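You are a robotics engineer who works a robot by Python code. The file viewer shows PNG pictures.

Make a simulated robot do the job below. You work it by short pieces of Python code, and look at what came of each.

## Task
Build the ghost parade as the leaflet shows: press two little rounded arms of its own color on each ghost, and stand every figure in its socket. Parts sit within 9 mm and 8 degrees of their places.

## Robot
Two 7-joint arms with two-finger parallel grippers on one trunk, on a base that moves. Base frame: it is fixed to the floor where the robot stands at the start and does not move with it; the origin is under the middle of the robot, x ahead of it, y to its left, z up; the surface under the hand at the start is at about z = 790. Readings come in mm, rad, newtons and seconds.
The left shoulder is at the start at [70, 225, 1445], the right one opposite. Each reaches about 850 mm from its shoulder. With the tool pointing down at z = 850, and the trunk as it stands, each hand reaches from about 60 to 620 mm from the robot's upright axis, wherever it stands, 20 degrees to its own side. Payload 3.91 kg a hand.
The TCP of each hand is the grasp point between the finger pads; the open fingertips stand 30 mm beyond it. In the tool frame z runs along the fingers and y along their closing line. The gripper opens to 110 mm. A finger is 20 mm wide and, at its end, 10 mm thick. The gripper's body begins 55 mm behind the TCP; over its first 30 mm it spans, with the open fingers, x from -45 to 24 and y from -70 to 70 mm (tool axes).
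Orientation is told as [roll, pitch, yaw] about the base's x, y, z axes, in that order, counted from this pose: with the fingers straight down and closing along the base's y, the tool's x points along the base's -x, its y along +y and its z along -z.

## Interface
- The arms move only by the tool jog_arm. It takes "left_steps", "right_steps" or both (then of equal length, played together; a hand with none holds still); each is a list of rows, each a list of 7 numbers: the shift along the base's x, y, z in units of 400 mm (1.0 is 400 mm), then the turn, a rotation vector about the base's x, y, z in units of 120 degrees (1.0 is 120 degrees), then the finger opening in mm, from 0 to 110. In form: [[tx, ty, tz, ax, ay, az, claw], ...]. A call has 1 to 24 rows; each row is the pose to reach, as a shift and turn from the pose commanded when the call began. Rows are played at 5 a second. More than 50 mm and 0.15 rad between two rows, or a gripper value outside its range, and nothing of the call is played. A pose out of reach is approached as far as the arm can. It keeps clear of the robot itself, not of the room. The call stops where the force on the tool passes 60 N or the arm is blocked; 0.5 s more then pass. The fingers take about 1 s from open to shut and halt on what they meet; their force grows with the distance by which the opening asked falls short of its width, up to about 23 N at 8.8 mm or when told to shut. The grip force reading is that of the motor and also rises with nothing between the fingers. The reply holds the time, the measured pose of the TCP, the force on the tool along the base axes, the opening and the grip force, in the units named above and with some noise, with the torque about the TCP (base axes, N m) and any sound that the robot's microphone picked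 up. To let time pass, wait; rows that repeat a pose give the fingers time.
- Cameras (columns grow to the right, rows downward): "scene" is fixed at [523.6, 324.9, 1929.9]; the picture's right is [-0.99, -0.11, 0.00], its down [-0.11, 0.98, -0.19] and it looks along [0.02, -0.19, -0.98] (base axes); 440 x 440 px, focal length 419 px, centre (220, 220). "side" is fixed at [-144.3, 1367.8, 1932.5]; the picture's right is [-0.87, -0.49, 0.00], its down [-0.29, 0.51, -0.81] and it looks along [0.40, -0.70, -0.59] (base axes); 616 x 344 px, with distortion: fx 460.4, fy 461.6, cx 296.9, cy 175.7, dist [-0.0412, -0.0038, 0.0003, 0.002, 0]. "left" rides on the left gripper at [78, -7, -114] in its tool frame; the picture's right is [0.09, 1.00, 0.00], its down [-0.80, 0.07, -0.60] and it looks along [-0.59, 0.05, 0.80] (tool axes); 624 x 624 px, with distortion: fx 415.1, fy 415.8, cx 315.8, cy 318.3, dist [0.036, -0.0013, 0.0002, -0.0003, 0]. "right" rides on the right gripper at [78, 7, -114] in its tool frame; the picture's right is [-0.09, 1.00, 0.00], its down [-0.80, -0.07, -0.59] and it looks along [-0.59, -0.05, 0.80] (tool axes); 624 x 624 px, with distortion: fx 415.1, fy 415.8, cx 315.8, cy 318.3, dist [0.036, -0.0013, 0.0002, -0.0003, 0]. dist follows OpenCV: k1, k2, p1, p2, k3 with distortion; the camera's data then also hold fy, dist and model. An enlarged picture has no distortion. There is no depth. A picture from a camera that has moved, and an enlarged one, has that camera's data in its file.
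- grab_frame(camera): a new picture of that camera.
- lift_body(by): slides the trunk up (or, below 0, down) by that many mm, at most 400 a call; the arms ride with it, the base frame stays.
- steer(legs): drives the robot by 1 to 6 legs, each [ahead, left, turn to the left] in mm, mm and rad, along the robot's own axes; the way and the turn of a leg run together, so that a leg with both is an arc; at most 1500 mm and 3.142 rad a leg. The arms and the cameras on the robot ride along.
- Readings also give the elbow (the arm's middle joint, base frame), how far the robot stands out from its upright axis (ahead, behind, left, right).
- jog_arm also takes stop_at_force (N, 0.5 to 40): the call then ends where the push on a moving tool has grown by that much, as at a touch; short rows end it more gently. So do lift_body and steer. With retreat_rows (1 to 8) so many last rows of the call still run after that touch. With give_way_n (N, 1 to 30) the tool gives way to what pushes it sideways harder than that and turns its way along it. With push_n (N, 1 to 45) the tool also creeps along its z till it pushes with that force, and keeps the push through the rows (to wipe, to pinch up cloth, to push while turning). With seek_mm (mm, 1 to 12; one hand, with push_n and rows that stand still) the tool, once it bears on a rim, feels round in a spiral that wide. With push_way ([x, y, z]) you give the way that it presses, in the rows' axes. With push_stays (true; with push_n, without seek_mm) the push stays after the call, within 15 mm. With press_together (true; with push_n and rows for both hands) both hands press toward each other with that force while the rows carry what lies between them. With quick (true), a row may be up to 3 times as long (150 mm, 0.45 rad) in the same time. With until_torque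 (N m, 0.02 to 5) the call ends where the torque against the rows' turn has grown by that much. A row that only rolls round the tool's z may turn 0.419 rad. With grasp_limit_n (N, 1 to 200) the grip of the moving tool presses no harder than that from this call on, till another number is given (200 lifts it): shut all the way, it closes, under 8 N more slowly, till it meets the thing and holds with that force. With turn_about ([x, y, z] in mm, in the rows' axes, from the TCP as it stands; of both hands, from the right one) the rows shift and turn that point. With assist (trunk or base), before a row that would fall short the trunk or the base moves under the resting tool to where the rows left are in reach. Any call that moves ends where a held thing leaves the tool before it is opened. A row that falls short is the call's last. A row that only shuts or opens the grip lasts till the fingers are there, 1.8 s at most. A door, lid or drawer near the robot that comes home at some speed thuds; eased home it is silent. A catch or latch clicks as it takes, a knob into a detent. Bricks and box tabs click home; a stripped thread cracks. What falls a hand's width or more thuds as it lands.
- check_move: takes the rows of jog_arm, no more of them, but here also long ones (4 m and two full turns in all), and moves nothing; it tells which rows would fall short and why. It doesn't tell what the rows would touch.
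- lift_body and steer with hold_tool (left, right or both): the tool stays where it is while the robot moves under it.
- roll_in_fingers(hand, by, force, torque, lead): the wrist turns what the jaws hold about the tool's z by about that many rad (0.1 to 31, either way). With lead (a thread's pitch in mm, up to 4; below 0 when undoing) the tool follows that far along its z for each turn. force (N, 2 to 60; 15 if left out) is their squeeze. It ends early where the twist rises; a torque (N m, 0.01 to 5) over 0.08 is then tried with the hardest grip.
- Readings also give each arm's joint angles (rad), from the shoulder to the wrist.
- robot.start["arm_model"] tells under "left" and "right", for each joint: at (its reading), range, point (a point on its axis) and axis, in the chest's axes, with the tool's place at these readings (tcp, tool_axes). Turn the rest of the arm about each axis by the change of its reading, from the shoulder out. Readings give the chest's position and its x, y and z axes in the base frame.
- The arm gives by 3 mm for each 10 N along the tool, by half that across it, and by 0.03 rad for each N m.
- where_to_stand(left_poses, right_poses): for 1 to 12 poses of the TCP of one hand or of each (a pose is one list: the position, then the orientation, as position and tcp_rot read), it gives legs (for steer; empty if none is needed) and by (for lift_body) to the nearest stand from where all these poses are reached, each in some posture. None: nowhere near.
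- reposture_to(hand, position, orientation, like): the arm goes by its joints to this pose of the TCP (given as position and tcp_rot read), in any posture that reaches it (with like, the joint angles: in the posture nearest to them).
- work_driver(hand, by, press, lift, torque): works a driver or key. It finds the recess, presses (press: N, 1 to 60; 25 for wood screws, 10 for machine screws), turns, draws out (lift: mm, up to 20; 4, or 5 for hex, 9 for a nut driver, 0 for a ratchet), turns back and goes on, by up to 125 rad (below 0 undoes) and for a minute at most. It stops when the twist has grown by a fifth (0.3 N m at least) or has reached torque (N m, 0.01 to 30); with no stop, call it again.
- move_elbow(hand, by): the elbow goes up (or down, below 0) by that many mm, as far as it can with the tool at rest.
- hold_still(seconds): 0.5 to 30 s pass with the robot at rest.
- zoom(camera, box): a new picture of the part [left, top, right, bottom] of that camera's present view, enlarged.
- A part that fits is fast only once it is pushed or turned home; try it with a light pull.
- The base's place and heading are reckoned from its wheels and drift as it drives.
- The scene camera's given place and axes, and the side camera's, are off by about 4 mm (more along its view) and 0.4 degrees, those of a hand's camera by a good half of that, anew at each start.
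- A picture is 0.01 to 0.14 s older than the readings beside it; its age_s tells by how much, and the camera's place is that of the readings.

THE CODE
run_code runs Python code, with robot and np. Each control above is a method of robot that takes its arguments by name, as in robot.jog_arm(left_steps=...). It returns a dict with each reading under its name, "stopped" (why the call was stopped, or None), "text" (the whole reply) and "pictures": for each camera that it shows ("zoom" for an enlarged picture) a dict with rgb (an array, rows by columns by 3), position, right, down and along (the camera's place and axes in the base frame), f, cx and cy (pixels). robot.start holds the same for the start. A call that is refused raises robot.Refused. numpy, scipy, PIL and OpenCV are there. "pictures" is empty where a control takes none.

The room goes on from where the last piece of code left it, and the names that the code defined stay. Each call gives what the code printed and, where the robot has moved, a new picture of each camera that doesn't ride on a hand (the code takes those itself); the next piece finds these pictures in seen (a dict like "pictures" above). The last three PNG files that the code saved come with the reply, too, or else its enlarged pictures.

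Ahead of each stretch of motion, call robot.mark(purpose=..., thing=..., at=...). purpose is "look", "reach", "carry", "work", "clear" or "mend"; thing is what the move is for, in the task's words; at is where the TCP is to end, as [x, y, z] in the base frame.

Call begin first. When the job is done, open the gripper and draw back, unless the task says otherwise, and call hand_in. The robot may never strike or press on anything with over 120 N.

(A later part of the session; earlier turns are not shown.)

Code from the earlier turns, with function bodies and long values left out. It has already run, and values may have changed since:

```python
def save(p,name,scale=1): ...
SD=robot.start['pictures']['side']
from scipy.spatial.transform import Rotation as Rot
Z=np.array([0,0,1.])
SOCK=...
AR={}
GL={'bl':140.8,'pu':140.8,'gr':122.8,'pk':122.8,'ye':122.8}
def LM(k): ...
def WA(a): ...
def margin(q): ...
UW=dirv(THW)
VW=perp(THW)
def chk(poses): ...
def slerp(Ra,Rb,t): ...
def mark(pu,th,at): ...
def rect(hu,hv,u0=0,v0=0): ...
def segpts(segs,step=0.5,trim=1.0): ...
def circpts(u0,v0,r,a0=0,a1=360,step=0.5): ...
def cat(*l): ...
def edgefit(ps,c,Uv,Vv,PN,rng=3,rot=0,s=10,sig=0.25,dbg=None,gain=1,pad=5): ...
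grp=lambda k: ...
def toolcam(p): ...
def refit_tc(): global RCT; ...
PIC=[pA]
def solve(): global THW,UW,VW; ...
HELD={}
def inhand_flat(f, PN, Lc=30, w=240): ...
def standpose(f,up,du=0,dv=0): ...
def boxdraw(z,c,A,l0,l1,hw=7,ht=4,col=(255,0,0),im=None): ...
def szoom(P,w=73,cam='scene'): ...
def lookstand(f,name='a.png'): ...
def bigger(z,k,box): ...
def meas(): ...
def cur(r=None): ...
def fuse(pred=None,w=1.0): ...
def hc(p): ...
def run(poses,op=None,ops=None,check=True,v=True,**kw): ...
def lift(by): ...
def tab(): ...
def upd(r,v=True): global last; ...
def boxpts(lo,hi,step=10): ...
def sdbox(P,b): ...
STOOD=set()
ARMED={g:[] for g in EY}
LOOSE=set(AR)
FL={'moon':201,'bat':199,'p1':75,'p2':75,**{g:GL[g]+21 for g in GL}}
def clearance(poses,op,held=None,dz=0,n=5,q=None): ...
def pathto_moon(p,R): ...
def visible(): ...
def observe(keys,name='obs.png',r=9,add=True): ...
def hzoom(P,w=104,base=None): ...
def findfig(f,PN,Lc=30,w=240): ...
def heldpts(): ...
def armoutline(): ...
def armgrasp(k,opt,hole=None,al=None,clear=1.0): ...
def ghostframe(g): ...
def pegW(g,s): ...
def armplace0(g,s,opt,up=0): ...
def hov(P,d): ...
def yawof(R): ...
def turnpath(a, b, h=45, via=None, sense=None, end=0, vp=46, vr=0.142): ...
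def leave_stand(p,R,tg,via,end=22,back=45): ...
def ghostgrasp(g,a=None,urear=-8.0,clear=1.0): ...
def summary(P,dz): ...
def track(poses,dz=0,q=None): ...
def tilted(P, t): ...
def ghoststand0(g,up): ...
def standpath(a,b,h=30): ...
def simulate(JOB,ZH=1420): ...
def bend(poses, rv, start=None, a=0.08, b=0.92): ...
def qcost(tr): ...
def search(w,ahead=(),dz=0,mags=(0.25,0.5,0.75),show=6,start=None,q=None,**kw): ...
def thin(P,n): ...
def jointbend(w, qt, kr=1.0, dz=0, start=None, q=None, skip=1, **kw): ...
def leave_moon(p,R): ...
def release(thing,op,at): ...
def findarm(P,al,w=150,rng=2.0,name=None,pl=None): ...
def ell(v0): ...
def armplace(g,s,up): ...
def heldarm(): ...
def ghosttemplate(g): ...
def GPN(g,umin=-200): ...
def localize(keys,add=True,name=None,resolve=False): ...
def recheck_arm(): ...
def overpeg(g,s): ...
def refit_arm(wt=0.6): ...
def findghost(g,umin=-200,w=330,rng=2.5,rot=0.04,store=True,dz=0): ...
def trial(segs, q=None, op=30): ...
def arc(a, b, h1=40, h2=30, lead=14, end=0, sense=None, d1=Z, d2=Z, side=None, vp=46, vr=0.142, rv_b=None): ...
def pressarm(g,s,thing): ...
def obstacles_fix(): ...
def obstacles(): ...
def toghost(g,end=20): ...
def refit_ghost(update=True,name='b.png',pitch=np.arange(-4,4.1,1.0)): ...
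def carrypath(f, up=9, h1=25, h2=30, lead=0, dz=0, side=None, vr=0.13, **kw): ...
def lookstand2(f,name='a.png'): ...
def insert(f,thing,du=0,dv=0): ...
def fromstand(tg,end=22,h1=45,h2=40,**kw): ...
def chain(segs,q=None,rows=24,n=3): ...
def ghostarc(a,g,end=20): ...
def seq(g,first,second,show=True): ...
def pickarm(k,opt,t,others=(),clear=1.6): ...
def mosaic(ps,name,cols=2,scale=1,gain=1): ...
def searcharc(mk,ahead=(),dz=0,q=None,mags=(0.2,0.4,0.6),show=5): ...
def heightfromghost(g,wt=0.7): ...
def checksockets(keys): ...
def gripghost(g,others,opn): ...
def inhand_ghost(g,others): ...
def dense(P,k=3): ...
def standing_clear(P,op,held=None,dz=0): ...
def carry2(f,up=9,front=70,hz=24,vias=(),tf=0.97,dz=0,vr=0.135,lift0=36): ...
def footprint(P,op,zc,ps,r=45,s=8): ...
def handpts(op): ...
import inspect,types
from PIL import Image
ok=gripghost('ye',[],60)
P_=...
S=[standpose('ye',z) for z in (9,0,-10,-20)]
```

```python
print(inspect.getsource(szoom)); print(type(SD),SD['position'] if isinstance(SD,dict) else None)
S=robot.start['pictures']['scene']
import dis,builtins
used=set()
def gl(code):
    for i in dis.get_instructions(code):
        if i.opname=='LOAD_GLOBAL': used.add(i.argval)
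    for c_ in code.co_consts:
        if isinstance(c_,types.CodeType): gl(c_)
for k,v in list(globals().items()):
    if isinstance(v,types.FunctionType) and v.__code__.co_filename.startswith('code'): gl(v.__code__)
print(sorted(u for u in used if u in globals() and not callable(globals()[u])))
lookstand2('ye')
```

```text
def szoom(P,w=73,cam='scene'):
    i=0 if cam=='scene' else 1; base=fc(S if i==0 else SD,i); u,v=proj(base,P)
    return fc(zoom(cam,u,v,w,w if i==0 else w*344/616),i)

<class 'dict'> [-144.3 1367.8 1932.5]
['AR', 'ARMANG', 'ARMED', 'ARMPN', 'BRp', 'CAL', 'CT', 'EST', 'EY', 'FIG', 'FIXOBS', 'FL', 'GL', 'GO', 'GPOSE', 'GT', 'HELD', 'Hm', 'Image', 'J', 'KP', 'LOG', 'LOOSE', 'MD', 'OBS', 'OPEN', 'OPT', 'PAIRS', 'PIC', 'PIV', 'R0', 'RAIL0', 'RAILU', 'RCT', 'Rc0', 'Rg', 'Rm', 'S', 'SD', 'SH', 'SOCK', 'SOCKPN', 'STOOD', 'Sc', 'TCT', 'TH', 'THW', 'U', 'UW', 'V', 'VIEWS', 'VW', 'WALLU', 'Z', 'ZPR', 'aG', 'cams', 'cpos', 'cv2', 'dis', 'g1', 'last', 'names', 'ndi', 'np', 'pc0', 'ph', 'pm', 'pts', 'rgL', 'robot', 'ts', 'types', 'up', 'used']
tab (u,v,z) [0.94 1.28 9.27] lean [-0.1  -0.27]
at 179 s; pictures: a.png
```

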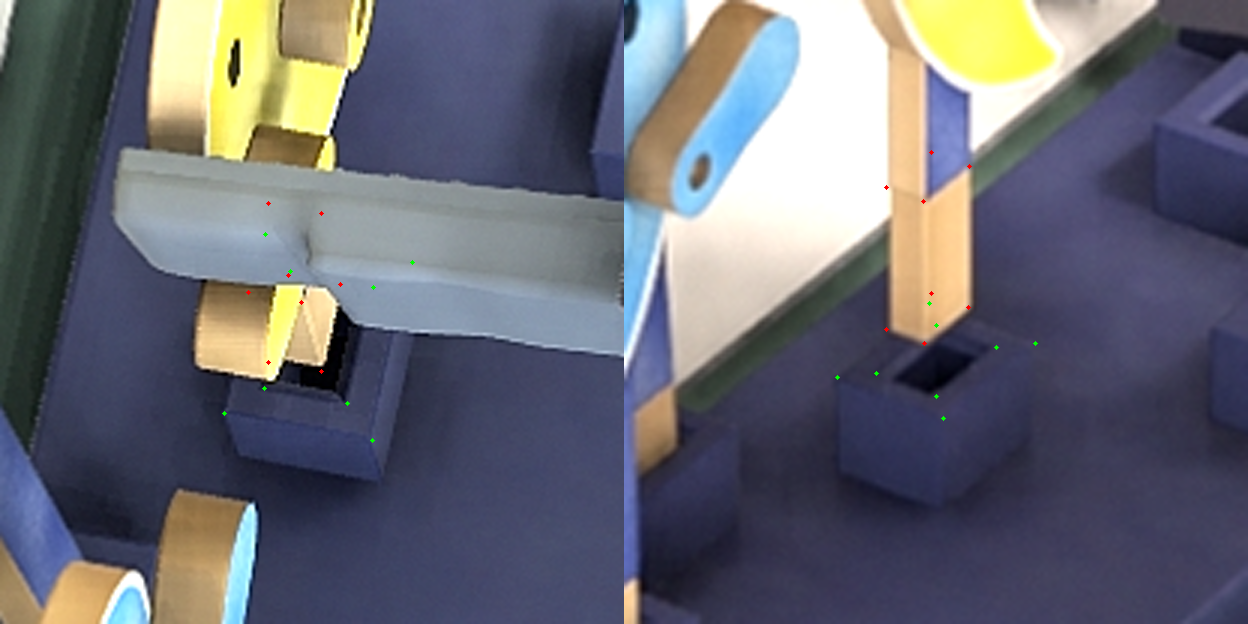

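```python
o=insert('ye','yellow ghost'); print(o)
```

```text
tab (u,v,z) [0.94 1.28 9.27] lean [-0.1  -0.27]
t 181.3 stop stopped in row 10 (left hand): the force on the tool changed by as much as was asked; the commanded pose now lies on the row's line, as far along as the tool got p [644.6 -61.3 950.4] rpy [ -3.1 -78.2  -2.4] F [0.7, 0.5, 0.4] M [0.04, -0.08, 0.0] open 50.5 grip 22.5
   q [ 0.9   0.51 -1.84  1.2  -0.3  -1.71  2.68] elbow [565.9, 186.1, 1248.4] chest [124.7, 267.8, 1421.0]
   >> left joints allow a turn about the tool's z of: [6.283, -1.745]
   >> stopped in row 10 (left hand): the force on the tool changed by as much as was asked; the commanded pose now lies on the row's line, as far along as the tool got
   meas-target [-1.09 -1.15  7.53] [-0.04 -0.27  0.24] 12 rows
tab (u,v,z) [ -0.34  -1.18 -19.84] lean [-0.27  0.02]
[ -0.34  -1.18 -19.84]
at 181 s; pictures: scene, side
```

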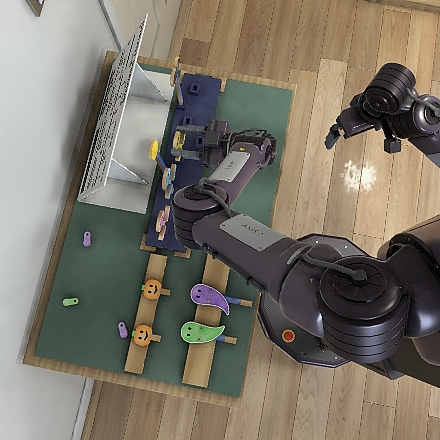

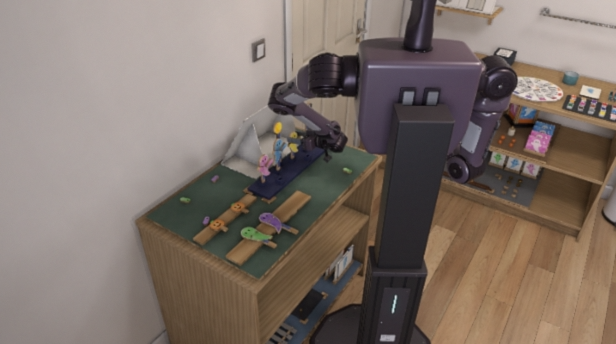

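```python
STOOD.add('ye'); HELD_ye=dict(HELD); HELD.clear()
for k in LOOSE: print(k,LM(k),round(np.degrees(WA(AR[k][1])),1),'yawA',round(np.degrees(yawof(armgrasp(k,'A')[1])),1))
for s in(-1,1): print('pu',s,armplace0('pu',s,'A')[0],np.degrees(yawof(armplace0('pu',s,'A')[1])).round(1))
for s in(-1,1): print('gr',s,armplace0('gr',s,'A')[0],np.degrees(yawof(armplace0('gr',s,'A')[1])).round(1))
for opt in 'AB':
    a_=armgrasp('pu2',opt); print(opt)
    for side in (None,[-40,0,0]):
        PA=fromstand(a_,side=side); standing_clear(PA[1:],40); clearance(PA+[a_],34); chk(PA+[a_])
```

```text
pu2 [773.19 403.19 811.44] 112.0 yawA 112.0
gr2 [ 428.52 -125.88  811.44] -5.9 yawA -5.9
pu1 [898.38 175.16 811.44] 94.8 yawA 94.8
gr1 [903.4  353.15 811.44] 13.4 yawA 13.4
pu -1 [551.95 291.09 852.53] -70.6
pu 1 [554.96 321.57 852.53] 59.4
gr -1 [566.44 388.91 852.53] -70.6
gr 1 [569.44 419.38 852.53] 59.4
A
standing: [('bl_arms', (-6.8, 4.7)), ('pk_arms', (-6.8, 7.0)), ('pk', (-6.0, 6.7)), ('bl', (-5.6, 5.0)), ('pk_stem', (-4.8, 8.3))]
clear: [('fing', 'bl_arms', -7.0, 6), ('fing', 'pk_arms', -6.9, 9), ('fing', 'pk', -6.0, 9), ('fing', 'pk_stem', -4.6, 9), ('fing', 'bl', -4.1, 6)] | my ik err 0.0 q [ 0.03  0.23  1.3   1.08 -0.14 -1.31  1.88] rows 21
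every row is in reach
standing: [('pk_arms', (-4.9, 8.7)), ('pk', (4.3, 13.0)), ('pk_stem', (9.1, 12.3)), ('bl_arms', (12.0, 5.7)), ('ye_arms', (18.6, 0.0))]
clear: [('fing', 'pk_arms', -2.3, 10), ('fing', 'table', 1.0, 20), ('fing', 'rail2', 3.7, 20), ('fing', 'p1', 4.1, 20), ('hand', 'pk', 4.3, 14)] | my ik err 0.0 q [ 0.05  0.22  1.31  1.09 -0.04 -1.31  1.78] rows 21
every row is in reach
B
standing: [('bl_arms', (-6.9, 3.3)), ('pk_arms', (-6.9, 4.7)), ('pk', (-5.9, 4.7)), ('pk_stem', (-4.6, 5.0)), ('bl', (4.4, 3.3))]
clear: [('fing', 'pk_arms', -6.9, 6), ('fing', 'pk', -5.9, 6), ('fing', 'pk_stem', -4.3, 6), ('fing', 'bl_arms', -4.1, 4), ('fing', 'table', 1.0, 16)] | my ik err 9.5 q [ 0.82  1.34 -2.27  1.08 -0.14  0.32  1.59] rows 17
every row is in reach
standing: [('pk_arms', (0.4, 6.3)), ('pk', (13.6, 6.3)), ('ye_arms', (19.3, 0.0)), ('bl_arms', (19.5, 3.7)), ('pk_stem', (19.5, 5.7))]
clear: [('fing', 'table', 1.0, 16), ('fing', 'rail2', 3.7, 16), ('fing', 'p1', 4.1, 16), ('fing', 'pk_arms', 5.4, 7), ('fing', 'p1_stem', 8.2, 16)] | my ik err 17.3 q [ 0.82  1.34 -2.27  1.08 -0.14  0.32  1.59] rows 17
every row is in reach
at 181 s; pictures: scene, side
```

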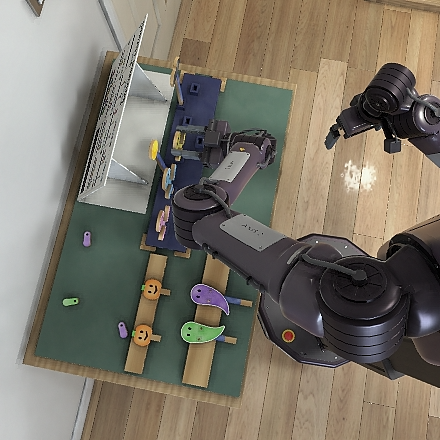

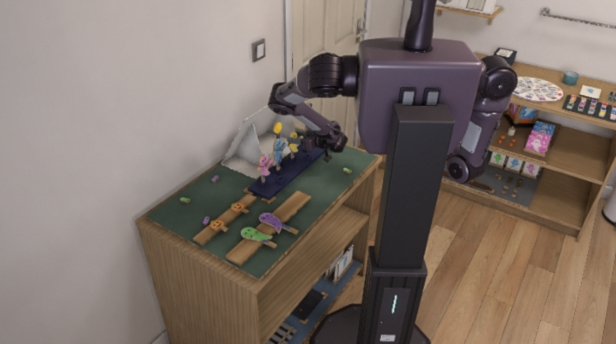

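```python
a_=armgrasp('pu2','A'); b_=armplace0('pu',-1,'A'); c_=armgrasp('pu1','B'); d_=armplace0('pu',1,'B')
for side in ([-80,10,10],[-90,20,0],[-70,20,40],[-100,30,0]):
    PA=fromstand(a_,side=side); print(side); standing_clear(PA[1:],50)
PA=fromstand(a_,side=[-90,20,0])
PB=arc(a_,b_,lead=16,h1=40,h2=40,end=12.5,sense=-1); standing_clear(PB,16)
for side in ([0,0,0],[0,60,0],[0,80,20],[0,110,0]):
    PC=arc(b_,c_,h1=50,h2=24,end=22+85,side=side); print(side); standing_clear(PC,28)
standing_clear([hov(c_,22),c_],30)
```

```text
[-80, 10, 10]
standing: [('ye_arms', (19.8, 0.0)), ('pk', (20.2, 13.0)), ('bl_arms', (23.7, 0.3)), ('ye', (24.2, 0.0)), ('ye_stem', (28.1, 0.0))]
[-90, 20, 0]
standing: [('ye_arms', (19.9, 0.0)), ('bl_arms', (24.0, 0.3)), ('pk', (24.2, 13.3)), ('ye', (24.4, 0.0)), ('ye_stem', (28.3, 0.0))]
[-70, 20, 40]
standing: [('ye_arms', (19.9, 0.0)), ('bl_arms', (23.4, 0.3)), ('ye', (23.9, 0.0)), ('pk_arms', (25.8, 9.3)), ('ye_stem', (27.6, 0.0))]
[-100, 30, 0]
standing: [('ye_arms', (20.1, 0.0)), ('bl_arms', (24.3, 0.0)), ('ye', (24.6, 0.0)), ('ye_stem', (28.4, 0.0)), ('pk', (32.0, 13.3))]
standing: [('pk_arms', (77.2, 15.0)), ('pk', (93.7, 15.0)), ('pk_stem', (114.8, 15.3)), ('bl_arms', (170.5, 16.3)), ('wall', (173.3, 0.0))]
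[0, 0, 0]
standing: [('pk', (24.5, 5.3)), ('wall', (25.5, 11.0)), ('pk_arms', (30.6, 5.7)), ('leaflet', (41.4, 9.7)), ('pk_stem', (41.4, 5.7))]
[0, 60, 0]
standing: [('wall', (25.5, 11.0)), ('leaflet', (44.0, 11.0)), ('pk', (67.7, 7.0)), ('pk_arms', (76.2, 4.7)), ('pk_stem', (86.5, 7.3))]
[0, 80, 20]
standing: [('wall', (25.5, 12.0)), ('leaflet', (44.0, 12.0)), ('pk', (85.8, 8.3)), ('pk_arms', (97.8, 2.3)), ('pk_stem', (102.2, 8.7))]
[0, 110, 0]
standing: [('wall', (25.5, 12.0)), ('leaflet', (44.0, 12.0)), ('pk', (92.0, 8.7)), ('pk_arms', (102.2, 8.0)), ('pk_stem', (108.8, 9.0))]
standing: [('wall', (25.5, 0.0)), ('leaflet', (35.3, 1.0)), ('prop0', (119.3, 1.0)), ('pk', (126.1, 1.0)), ('pk_stem', (131.2, 0.0))]
at 181 s; pictures: none, as the robot has not moved
```

```python
PA=fromstand(a_,side=[-100,30,0])
PC=arc(b_,c_,h1=50,h2=24,end=22+85,side=[0,60,0])
PD=arc(hov(c_,85),d_,lead=0,h1=12,h2=50,end=12.5,side=[0,60,0]); standing_clear(PD,16)
segs=[(PA+[a_],0,34),(PB,0,16),(PC,0,28),([hov(c_,22),c_],-85,28),(PD,0,16),(ghostarc(d_,'pu'),0,58)]
chain(segs)
for tr_ in track(PA+[a_]+PB): print(tr_[0].round(2),round(tr_[1],1))
```

```text
standing: [('wall', (34.1, 0.0)), ('leaflet', (43.1, 0.0)), ('pk', (75.0, 2.3)), ('pk_arms', (79.0, 2.7)), ('pk_stem', (93.8, 2.0))]
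clear: [('fing', 'table', 1.0, 20), ('fing', 'rail2', 3.7, 20), ('fing', 'p1', 4.1, 20)] | my ik err 0.0 q [ 0.07  0.22  1.31  1.09  0.05 -1.31  1.68] rows 21
clear: [('fing', 'pu_pegs', 5.6, 24), ('fing', 'pu2', 7.0, 0), ('fing', 'p1', 10.4, 1)] | my ik err 0.0 q [-0.69  0.16  0.59  1.83 -1.06 -1.03  0.46] rows 25
clear: [('fing', 'pu_pegs', 9.4, 0), ('fing', 'pu', 15.0, 0), ('fing', 'pu_tail', 15.0, 0)] | my ik err 0.0 q [ 0.89  0.83 -0.11  0.03 -0.94 -0.83 -0.25] rows 12
clear: [('fing', 'table', 1.0, 1), ('fing', 'pu1', 5.5, 1), ('hand', 'wall', 25.5, 0)] | my ik err 0.0 q [ 0.83  0.8   0.11  0.03 -0.73 -0.93 -0.47] rows 2
clear: [('fing', 'pu_pegs', 5.6, 10), ('fing', 'pu', 13.5, 10), ('fing', 'pu_tail', 13.5, 10)] | my ik err 0.0 q [-0.96  0.69  0.31  1.85 -0.85 -0.66  0.01] rows 11
clear: [('fing', 'pu', 12.4, 17), ('fing', 'pu_top', 12.8, 17), ('fing', 'pu_tail', 15.0, 0)] | my ik err 0.0 q [-0.67  0.84  0.23  1.58 -1.2  -0.45  2.16] rows 18
every row is in reach
[ 0.88  0.49 -1.81  1.24 -0.31 -1.78  2.67] 0.0
[ 0.86  0.5  -1.79  1.28 -0.29 -1.81  2.67] 0.0
[ 0.8   0.55 -1.72  1.36 -0.24 -1.87  2.69] 0.0
[ 0.72  0.61 -1.66  1.46 -0.15 -1.92  2.71] 0.0
[ 0.65  0.67 -1.61  1.55 -0.04 -1.95  2.73] 0.0
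[ 0.58  0.73 -1.57  1.63  0.08 -1.96  2.74] 0.0
[ 0.5   0.8  -1.53  1.71  0.21 -1.94  2.75] 0.0
[ 0.42  0.87 -1.48  1.78  0.34 -1.91  2.75] 0.0
[ 0.29  0.94 -1.39  1.83  0.47 -1.85  2.72] 0.0
[ 0.12  0.99 -1.23  1.88  0.63 -1.77  2.65] 0.0
[-0.14  0.98 -0.98  1.89  0.84 -1.67  2.46] 0.0
[-0.44  0.83 -0.58  1.89  1.02 -1.54  2.17] 0.0
[-0.62  0.49 -0.13  1.89  0.97 -1.36  1.88] 0.0
[-0.61  0.17  0.23  1.88  0.72 -1.28  1.76] 0.0
[-0.5  -0.02  0.53  1.83  0.45 -1.27  1.74] 0.0
[-0.33 -0.09  0.8   1.74  0.25 -1.31  1.73] 0.0
[-0.17 -0.06  1.03  1.61  0.13 -1.36  1.71] 0.0
[-0.03  0.05  1.19  1.43  0.07 -1.39  1.69] 0.0
[ 0.04  0.16  1.29  1.25  0.06 -1.4   1.68] 0.0
[ 0.06  0.19  1.31  1.18  0.05 -1.38  1.68] 0.0
[ 0.07  0.22  1.31  1.09  0.05 -1.31  1.68] 0.0
[ 0.06  0.2   1.31  1.16  0.05 -1.36  1.68] 0.0
[ 0.05  0.18  1.31  1.2   0.03 -1.39  1.66] 0.0
[ 0.03  0.14  1.31  1.27 -0.03 -1.42  1.59] 0.0
[ 0.02  0.11  1.31  1.33 -0.1  -1.44  1.52] 0.0
[-0.    0.07  1.31  1.39 -0.17 -1.46  1.45] 0.0
[-0.01  0.04  1.31  1.43 -0.24 -1.47  1.38] 0.0
[-0.03  0.01  1.31  1.47 -0.32 -1.47  1.32] 0.0
[-0.04 -0.02  1.32  1.51 -0.41 -1.48  1.26] 0.0
[-0.05 -0.04  1.32  1.54 -0.5  -1.48  1.21] 0.0
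[-0.07 -0.06  1.32  1.57 -0.6  -1.48  1.16] 0.0
[-0.08 -0.08  1.32  1.6  -0.71 -1.48  1.13] 0.0
[-0.1  -0.09  1.32  1.62 -0.83 -1.47  1.1 ] 0.0
[-0.11 -0.1   1.32  1.63 -0.95 -1.46  1.09] 0.0
[-0.14 -0.1   1.3   1.64 -1.08 -1.45  1.09] 0.0
[-0.17 -0.09  1.27  1.65 -1.2  -1.42  1.1 ] 0.0
[-0.21 -0.09  1.23  1.67 -1.26 -1.4   1.05] 0.0
[-0.24 -0.1   1.19  1.69 -1.29 -1.37  0.99] 0.0
[-0.29 -0.09  1.13  1.72 -1.32 -1.34  0.94] 0.0
[-0.36 -0.07  1.05  1.74 -1.33 -1.28  0.9 ] 0.0
[-0.44 -0.02  0.95  1.76 -1.33 -1.22  0.87] 0.0
[-0.52  0.04  0.85  1.79 -1.29 -1.15  0.82] 0.0
[-0.59  0.08  0.76  1.81 -1.25 -1.1   0.75] 0.0
[-0.63  0.11  0.69  1.83 -1.19 -1.07  0.64] 0.0
[-0.67  0.14  0.63  1.84 -1.12 -1.04  0.52] 0.0
[-0.69  0.16  0.59  1.83 -1.06 -1.03  0.46] 0.0
at 181 s; pictures: scene, side
```

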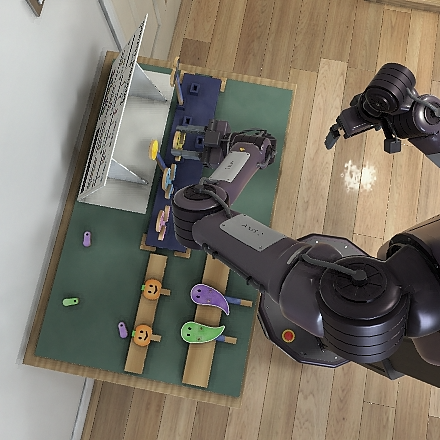

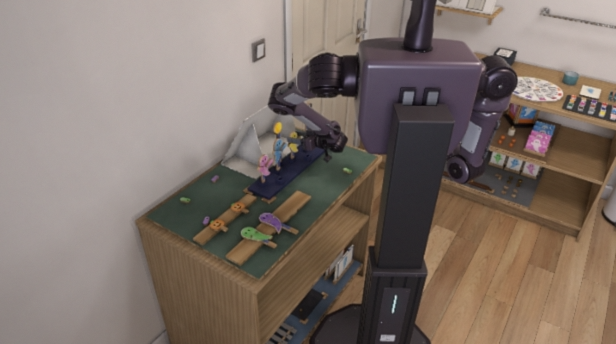

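```python
p,R=cur(); release('yellow ghost',63,p-28*R[:,2])
PA=fromstand(a_,side=[-100,30,0]); mark('reach','purple arm',a_[0])
r=run(PA,ops=[63]*3+[27]*(len(PA)-3)); fuse()
print(visible()); Image.fromarray(PIC[0]['rgb']).save('h.png')
```

```text
released 62.6 [-0.2, 0.1, -0.1] 182.4
t 187.0 stop None p [773.  405.6 855.4] rpy [  0.1  -0.2 111.7] F [-0.5, -0.3, 0.3] M [0.01, 0.05, 0.02] open 26.8 grip 0.1
   q [ 0.06  0.19  1.31  1.19  0.08 -1.39  1.65] elbow [431.3, 324.3, 1130.8] chest [124.6, 268.3, 1420.3]
   >> left joints allow a turn about the tool's z of: [6.283, -3.491]
   meas-target [0.13 0.54 0.34] [ 0.17  0.14 -0.16] 20 rows
[('ye1', [142.0, 247.0]), ('pu2', [319.0, 244.0]), ('p1L', [398.0, 346.0]), ('p1R', [421.0, 324.0])]
at 187 s; pictures: scene, side, h.png
```

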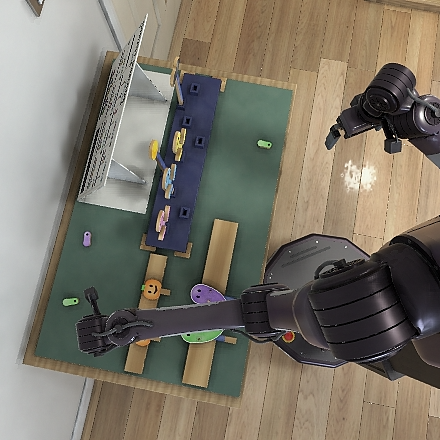

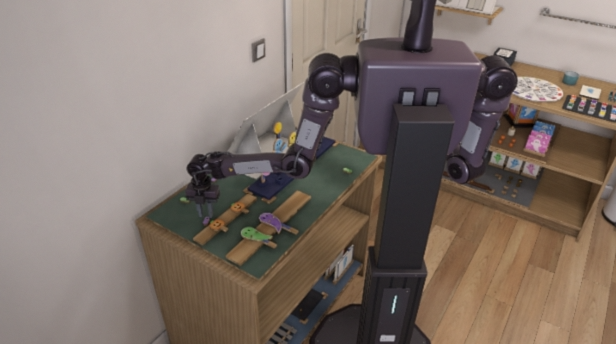

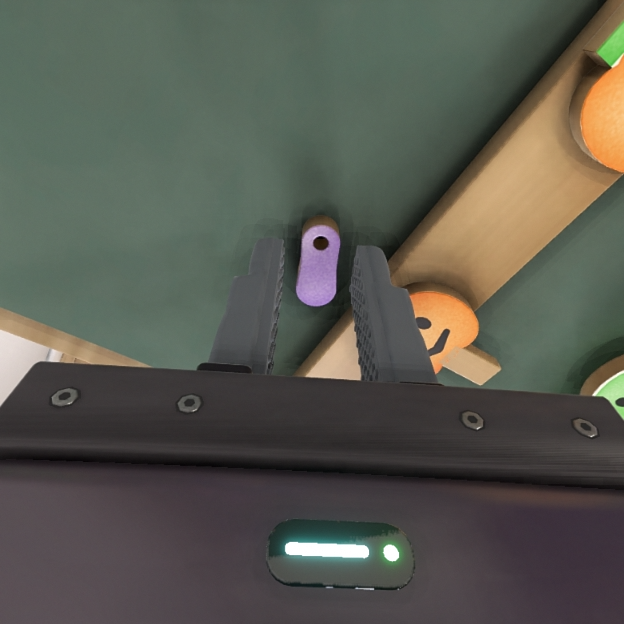

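```python
localize(['pu2'],add=True)
Q,al,dd,_=findarm(LM('pu2'),WA(AR['pu2'][1]))
clearance([armgrasp('pu2','A',Q,al,1.6)],27)
save({'rgb':dd},'a.png')
z_=szoom(LM('s_ye')+60*Z,160,'side'); save(z_,'b.png')
```

```text
pu2 off [-0.45 -0.53  0.  ] area 32.6
localize [0.46 0.47 0.1 ] [ 0. -0.  0.] rms 0.11
arm off [0.02 0.05] turn -0.06 score 0.528
clear: [('fing', 'table', 1.6, 0), ('fing', 'pu2', 5.0, 0), ('fing', 'p1', 6.6, 0), ('fing', 'rail2', 6.8, 0), ('fing', 'p1_stem', 9.0, 0)] | my ik err 0.0 q [ 0.07  0.21  1.31  1.09  0.08 -1.32  1.65] rows 1
at 187 s; pictures: a.png, b.png
```

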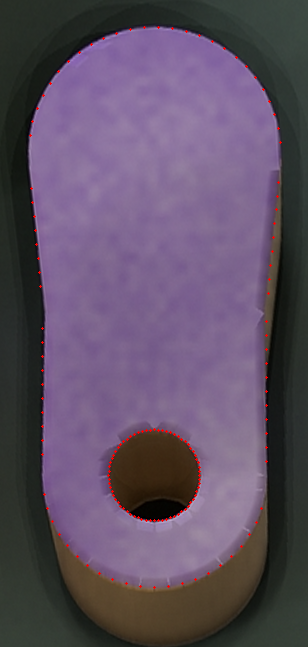

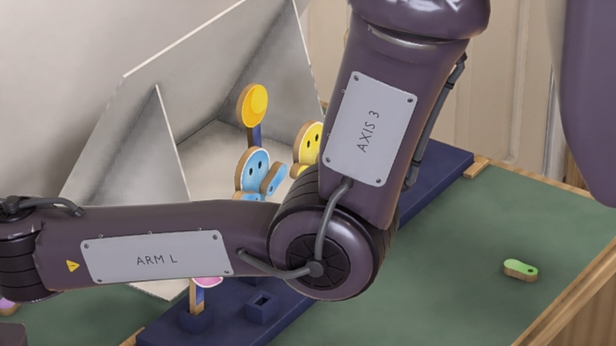

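```python
pickarm('pu2','A',0)
refit_arm()
tgt=armplace('pu',-1,0)
PB=arc(cur(),tgt,lead=18,h1=36,h2=36,end=12.5,sense=-1); standing_clear(PB,16,heldarm()); clearance(PB,16,heldarm(),n=7); chk(PB)
```

```text
arm off [0.02 0.05] turn -0.06 score 0.528
from [ 0.58  0.96 21.83]
t 188.9 stop None p [772.4 403.7 832.3] rpy [ -0.3  -0.2 112.2] F [0.7, -0.3, -0.2] M [0.01, 0.02, -0.01] open 15.9 grip 22.9
   q [ 0.06  0.21  1.31  1.1   0.03 -1.31  1.72] elbow [430.2, 329.4, 1132.2] chest [124.9, 268.3, 1420.5]
   >> left joints allow a turn about the tool's z of: [6.283, -3.316]
   meas-target [-0.77 -0.16 -1.62] [ 0.33 -0.21  0.29] 6 rows
arm off [-0.52  0.34] turn -0.54 score 0.427
hole top in tool [ 1.58  0.1  20.96] dir [-1.   -0.01  0.  ]
in hand: depth 0.81 shift [-0.02 -0.01 -0.12] score 0.433 e [ 1.89  0.06 20.47]
standing: [('pk_arms', (77.1, 15.0)), ('pk', (93.9, 15.0)), ('pk_stem', (114.9, 15.3)), ('bl_arms', (170.6, 16.3)), ('wall', (173.6, 0.0))]
clear: [('held', 'pu_pegs', 4.5, 24), ('fing', 'pu_pegs', 5.0, 24), ('fing', 'p1', 10.8, 1), ('held', 'p1', 11.2, 1), ('fing', 'p1_stem', 11.5, 1), ('held', 'p1_stem', 12.2, 1), ('held', 'pu', 12.5, 24)] | my ik err 0.0 q [-0.69  0.17  0.58  1.83 -1.07 -1.02  0.49] rows 25
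Traceback (most recent call last):
  File "code121", line 4, in <module>
    PB=arc(cur(),tgt,lead=18,h1=36,h2=36,end=12.5,sense=-1); standing_clear(PB,16,heldarm()); clearance(PB,16,heldarm(),n=7); chk(PB)
                                                                                                                              ~~~^^^^
  File "code25", line 12, in chk
    r=robot.check_move(left_steps=rows_of(poses,[50]*len(poses))); print(r['text'])
Refused: the rows must be a list of 1 to 24 entries
at 189 s; pictures: scene, side, b.png
```

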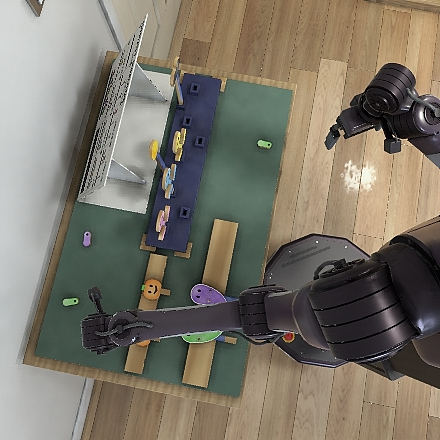

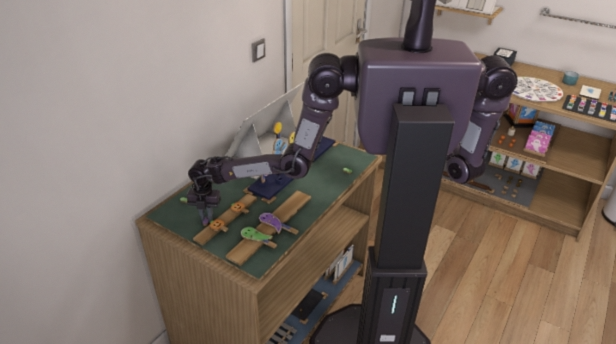

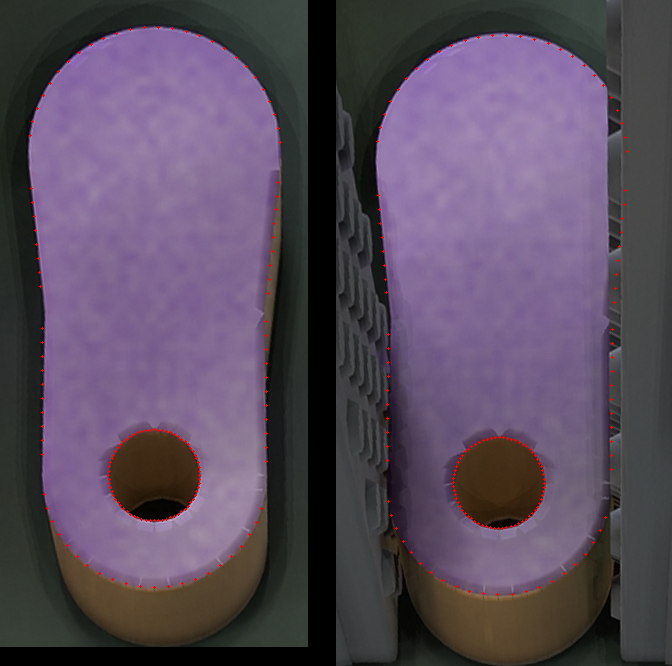

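```python
PB=arc(cur(),tgt,lead=18,h1=36,h2=36,end=12.5,sense=-1,vr=0.148); print(len(PB))
print(max(np.linalg.norm(Rot.from_matrix(PB[i+1][1]@PB[i][1].T).as_rotvec()) for i in range(len(PB)-1)))
assert len(PB)<=24
mark('carry','purple arm',PB[-1][0]); r=run(PB); fuse(); print(visible()); Image.fromarray(PIC[0]['rgb']).save('h.png')
```

```text
25
0.14453649462682555
Traceback (most recent call last):
  File "code122", line 3, in <module>
    assert len(PB)<=24
           ^^^^^^^^^^^
AssertionError
at 189 s; pictures: none, as the robot has not moved
```

```python
PB=arc(cur(),tgt,lead=18,h1=36,h2=36,end=12.5,sense=-1,vr=0.148)
st=[np.linalg.norm(Rot.from_matrix(PB[i+1][1]@PB[i][1].T).as_rotvec()) for i in range(len(PB)-1)]; print(np.round(st,3)); print(np.round([np.linalg.norm(PB[i+1][0]-PB[i][0]) for i in range(len(PB)-1)],1))
# resample the same curve with a uniform turn per row
D=dense(PB,6); cum=np.r_[0,np.cumsum([np.linalg.norm(Rot.from_matrix(D[i+1][1]@D[i][1].T).as_rotvec()) for i in range(len(D)-1)])]
steps=np.r_[0.11,np.ones(21)*0.1445,0.07]; steps*=cum[-1]/steps.sum(); tt=np.cumsum(steps)
def at(t):
    i=min(np.searchsorted(cum,t-1e-9),len(D)-1); i=max(i,1); f=np.clip((t-cum[i-1])/(cum[i]-cum[i-1]+1e-12),0,1)
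    return (D[i-1][0]+f*(D[i][0]-D[i-1][0]),slerp(D[i-1][1],D[i][1],f))
PB2=[PB[0]]+[at(t) for t in tt[:-1]]+[PB[-1]]
st=[np.linalg.norm(Rot.from_matrix(PB2[i+1][1]@PB2[i][1].T).as_rotvec()) for i in range(len(PB2)-1)]; print(len(PB2),np.round(st,3)); print(np.round([np.linalg.norm(PB2[i+1][0]-PB2[i][0]) for i in range(len(PB2)-1)],1))
clearance(PB2,16,heldarm(),n=7)
```

```text
[0.03 0.11 0.14 0.14 0.14 0.14 0.14 0.14 0.14 0.14 0.14 0.14 0.14 0.14 0.14 0.14 0.14 0.14 0.14 0.14 0.14 0.14 0.11 0.03]
[ 6.7 10.7 12.3 11.8 11.6 11.5 11.5 11.4 11.4 11.3 11.3 11.3 11.3 11.3 11.3 11.3 11.3 11.3 11.3 11.4 11.5 11.9 10.1  6.4]
24 [0.11 0.14 0.14 0.14 0.14 0.14 0.14 0.14 0.14 0.14 0.14 0.14 0.14 0.14 0.14 0.14 0.14 0.14 0.14 0.14 0.14 0.14 0.07]
[13.6 12.5 11.8 11.5 11.4 11.3 11.3 11.2 11.2 11.2 11.2 11.2 11.2 11.1 11.1 11.1 11.2 11.2 11.2 11.3 11.5 12.4  9.4]
clear: [('held', 'pu_pegs', 4.5, 23), ('fing', 'pu_pegs', 5.0, 23), ('fing', 'p1', 10.7, 1), ('held', 'p1', 11.6, 1), ('fing', 'p1_stem', 12.0, 1), ('held', 'p1_stem', 12.0, 1), ('held', 'pu', 12.5, 23)] | my ik err 0.0 q [-0.69  0.17  0.58  1.83 -1.07 -1.02  0.49] rows 24
at 189 s; pictures: none, as the robot has not moved
```

```python
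mark('carry','purple arm',PB2[-1][0]); r=run(PB2); fuse(); print(visible()); Image.fromarray(PIC[0]['rgb']).save('h.png')
```

```text
t 194.2 stop None p [552.2 289.1 865.6] rpy [ -0.5   0.1 -69.9] F [0.1, -0.3, -0.2] M [0.02, -0.02, -0.01] open 15.9 grip 22.9
   q [-0.58 -0.06  0.75  1.83 -1.04 -1.17  0.19] elbow [284.3, 445.1, 1162.3] chest [122.8, 269.1, 1422.4]
   >> left joints allow a turn about the tool's z of: [4.363, -0.349]
   meas-target [ 0.2  -1.59  1.41] [ 0.01  0.4  -0.06] 24 rows
[('ye2', [469.0, 296.0]), ('egrR', [594.0, 21.0]), ('epuL', [408.0, 233.0]), ('epuR', [385.0, 262.0]), ('epkL', [313.0, 335.0]), ('epkR', [297.0, 356.0]), ('p2R', [605.0, 358.0])]
at 194 s; pictures: scene, side, h.png
```

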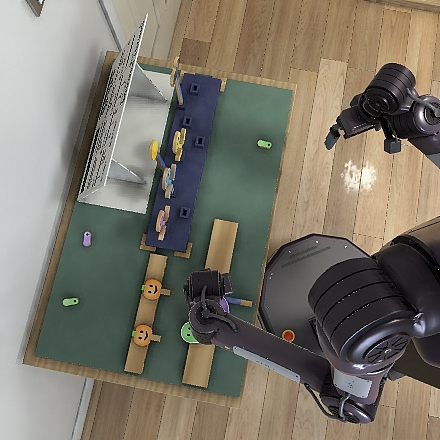

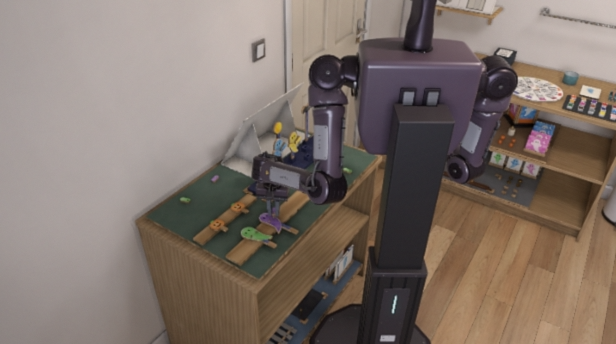

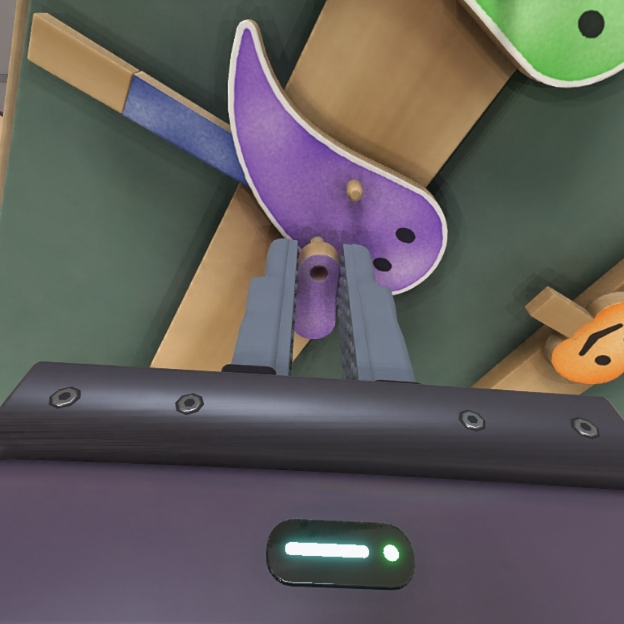

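```python
localize(['epuL','egrR','p2R'],add=True,name='b.png')
findghost('pu'); heightfromghost('pu'); findghost('pu'); heightfromghost('pu'); dd=findghost('pu'); zr=refit_arm(); overpeg('pu',-1)
print(cur()[0]-meas()[0]); mosaic([dd,zr['rgb']],'a.png')
```

```text
epuL off [-0.41 -1.29  0.  ] area 44.1
egrR off [-0.2  -0.85  0.  ] area 43.2
p2R off [ 0.29 -1.56  0.  ] area 43.3
localize [ 0.73  0.99 -0.77] [-0.    0.02  0.06] rms 0.24
ghost pu off [-0.    0.06] turn 0.1 score 0.408
height from outline -0.75 [0.4  0.43 0.41 0.35 0.32]
ghost pu off [-0.18  0.14] turn -0.08 score 0.426
height from outline -0.23 [0.37 0.42 0.43 0.39 0.34]
ghost pu off [-0.04  0.04] turn -0.03 score 0.428
in hand: depth 0.3 shift [-0.02 -0.02 -0.03] score 0.315 e [ 2.01  0.03 20.29]
hole bottom from peg foot [ 0.86 -0.73 12.64] angle err -0.02 tilt [ 0.42 -0.01]
[ 0.73  0.99 -1.46]
at 194 s; pictures: b.png, a.png
```

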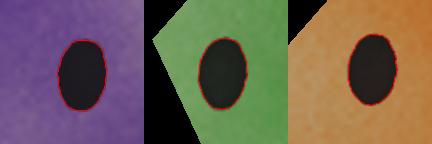

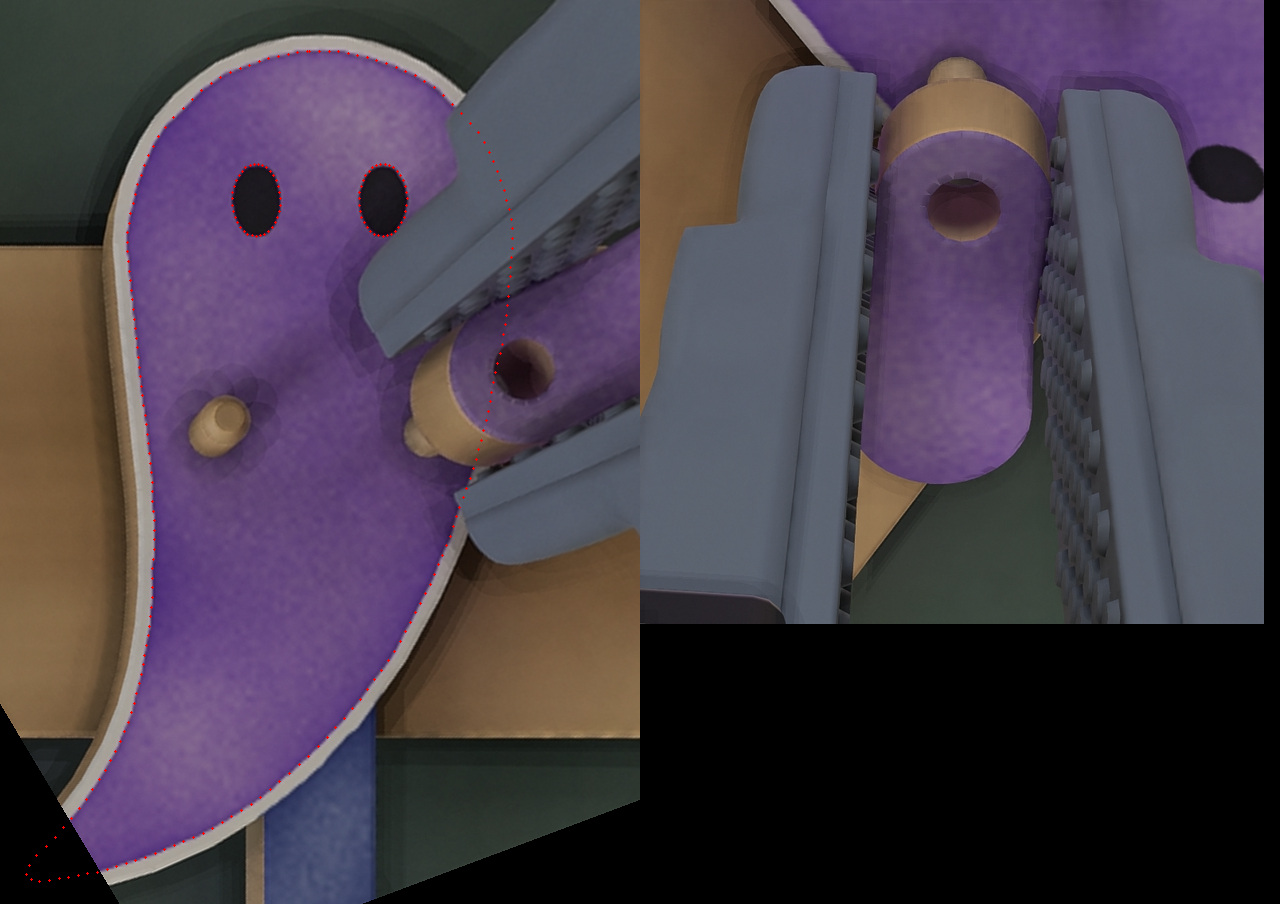

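```python
ok=pressarm('pu',-1,'purple arm'); print(ok)
if ok:
    ARMED['pu'].append(-1); findghost('pu')
    for dip in (85,110,130):
        PC=arc(cur(),c_,h1=50,h2=24,end=22+dip,side=[0,60,0]); standing_clear(PC,28)
        PD=arc(hov(c_,dip),d_,lead=0,h1=12,h2=50,end=12.5,side=[0,60,0])
        chain([(PC,0,28),([hov(c_,22),c_],-dip,28),(PD,0,16),(ghostarc(d_,'pu'),0,58)])
```

```text
hole bottom from peg foot [ 0.86 -0.73 12.64] angle err -0.02 tilt [ 0.42 -0.01]
t 196.7 stop stopped in row 10 (left hand): the force on the tool changed by as much as was asked; the commanded pose now lies on the row's line, as far along as the tool got p [552.8 291.6 852.7] rpy [ -0.1  -0.2 -69.9] F [-0.3, -0.2, 2.4] M [-0.03, -0.05, -0.01] open 15.9 grip 22.8
   q [-0.61 -0.02  0.69  1.8  -0.93 -1.12  0.15] elbow [283.7, 454.2, 1167.9] chest [122.3, 269.0, 1422.4]
   >> left joints allow a turn about the tool's z of: [4.363, -0.524]
   >> heard: snap
   >> stopped in row 10 (left hand): the force on the tool changed by as much as was asked; the commanded pose now lies on the row's line, as far along as the tool got
   meas-target [0.98 0.28 6.7 ] [-0.02 -0.11 -0.09] 11 rows
hole bottom from peg foot [1.05 0.27 0.69] angle err -0.09 tilt [-0.11  0.02]
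True
ghost pu off [0.93 1.07] turn 1.16 score 0.367
standing: [('wall', (25.5, 11.0)), ('leaflet', (44.0, 11.0)), ('pk', (67.8, 7.0)), ('pk_arms', (76.4, 4.7)), ('pk_stem', (86.6, 7.3))]
clear: [('fing', 'pu_arm-1', 7.1, 0), ('fing', 'pu_pegs', 9.4, 0), ('fing', 'pu', 15.0, 0)] | my ik err 0.0 q [ 0.88  0.82 -0.03  0.03 -0.88 -0.88 -0.32] rows 12
clear: [('fing', 'table', 1.0, 1), ('fing', 'pu1', 5.5, 1), ('hand', 'wall', 25.5, 0)] | my ik err 0.0 q [ 0.82  0.79  0.17  0.03 -0.66 -0.96 -0.55] rows 2
clear: [('fing', 'pu_arm-1', 5.4, 10), ('fing', 'pu_pegs', 5.5, 10), ('fing', 'pu', 13.5, 10)] | my ik err 0.0 q [-0.96  0.72  0.29  1.84 -0.84 -0.64  0.04] rows 11
clear: [('fing', 'pu_arm-1', 6.3, 17), ('fing', 'pu', 12.4, 17), ('fing', 'pu_top', 12.8, 17)] | my ik err 0.0 q [-0.66  0.83  0.24  1.56 -1.2  -0.45  2.17] rows 18
every row is in reach
standing: [('wall', (25.5, 11.0)), ('leaflet', (49.4, 11.0)), ('pk', (77.6, 6.7)), ('pk_arms', (83.2, 4.7)), ('pk_stem', (95.1, 7.3))]
clear: [('fing', 'pu_arm-1', 7.1, 0), ('fing', 'pu_pegs', 9.4, 0), ('fing', 'pu', 15.0, 0)] | my ik err 0.4 q [ 0.96  0.86 -0.29  0.03 -1.08 -0.74 -0.09] rows 12
clear: [('fing', 'table', 1.0, 1), ('fing', 'pu1', 5.5, 1), ('hand', 'wall', 25.5, 0)] | my ik err 0.0 q [ 0.89  0.83 -0.06  0.03 -0.91 -0.86 -0.29] rows 2
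clear: [('fing', 'pu_arm-1', 5.4, 10), ('fing', 'pu_pegs', 5.5, 10), ('fing', 'pu', 13.5, 10)] | my ik err 0.0 q [-0.82  1.43 -0.38  1.88 -0.4  -0.38  0.58] rows 11
clear: [('fing', 'pu_arm-1', 6.3, 17), ('fing', 'pu', 12.4, 17), ('fing', 'pu_top', 12.8, 17)] | my ik err 0.0 q [-0.69  1.16 -0.07  1.62 -0.93 -0.2   2.39] rows 18
every row is in reach
standing: [('wall', (25.5, 12.0)), ('leaflet', (50.3, 12.0)), ('pk', (83.7, 5.7)), ('pk_arms', (88.2, 6.7)), ('pk_stem', (103.2, 7.7))]
clear: [('fing', 'pu_arm-1', 7.1, 0), ('fing', 'pu_pegs', 9.4, 0), ('fing', 'pu', 15.0, 0)] | my ik err 0.4 q [ 1.04  0.87 -0.59  0.03 -1.21 -0.54  0.08] rows 13
clear: [('fing', 'table', 1.0, 1), ('fing', 'pu1', 5.5, 1), ('hand', 'wall', 25.5, 0)] | my ik err 0.0 q [ 0.95  0.85 -0.27  0.03 -1.06 -0.75 -0.11] rows 2
clear: [('fing', 'pu_arm-1', 5.4, 11), ('fing', 'pu_pegs', 5.5, 11), ('fing', 'pu', 13.5, 11)] | my ik err 0.0 q [-0.63  1.47 -0.6   1.88 -0.36 -0.37  0.61] rows 12
clear: [('fing', 'pu_arm-1', 6.3, 17), ('fing', 'pu', 12.4, 17), ('fing', 'pu_top', 12.8, 17)] | my ik err 0.0 q [-0.57  1.33 -0.36  1.64 -0.77 -0.09  2.52] rows 18
every row is in reach
at 197 s; pictures: scene, side, 762_zoom.png
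```

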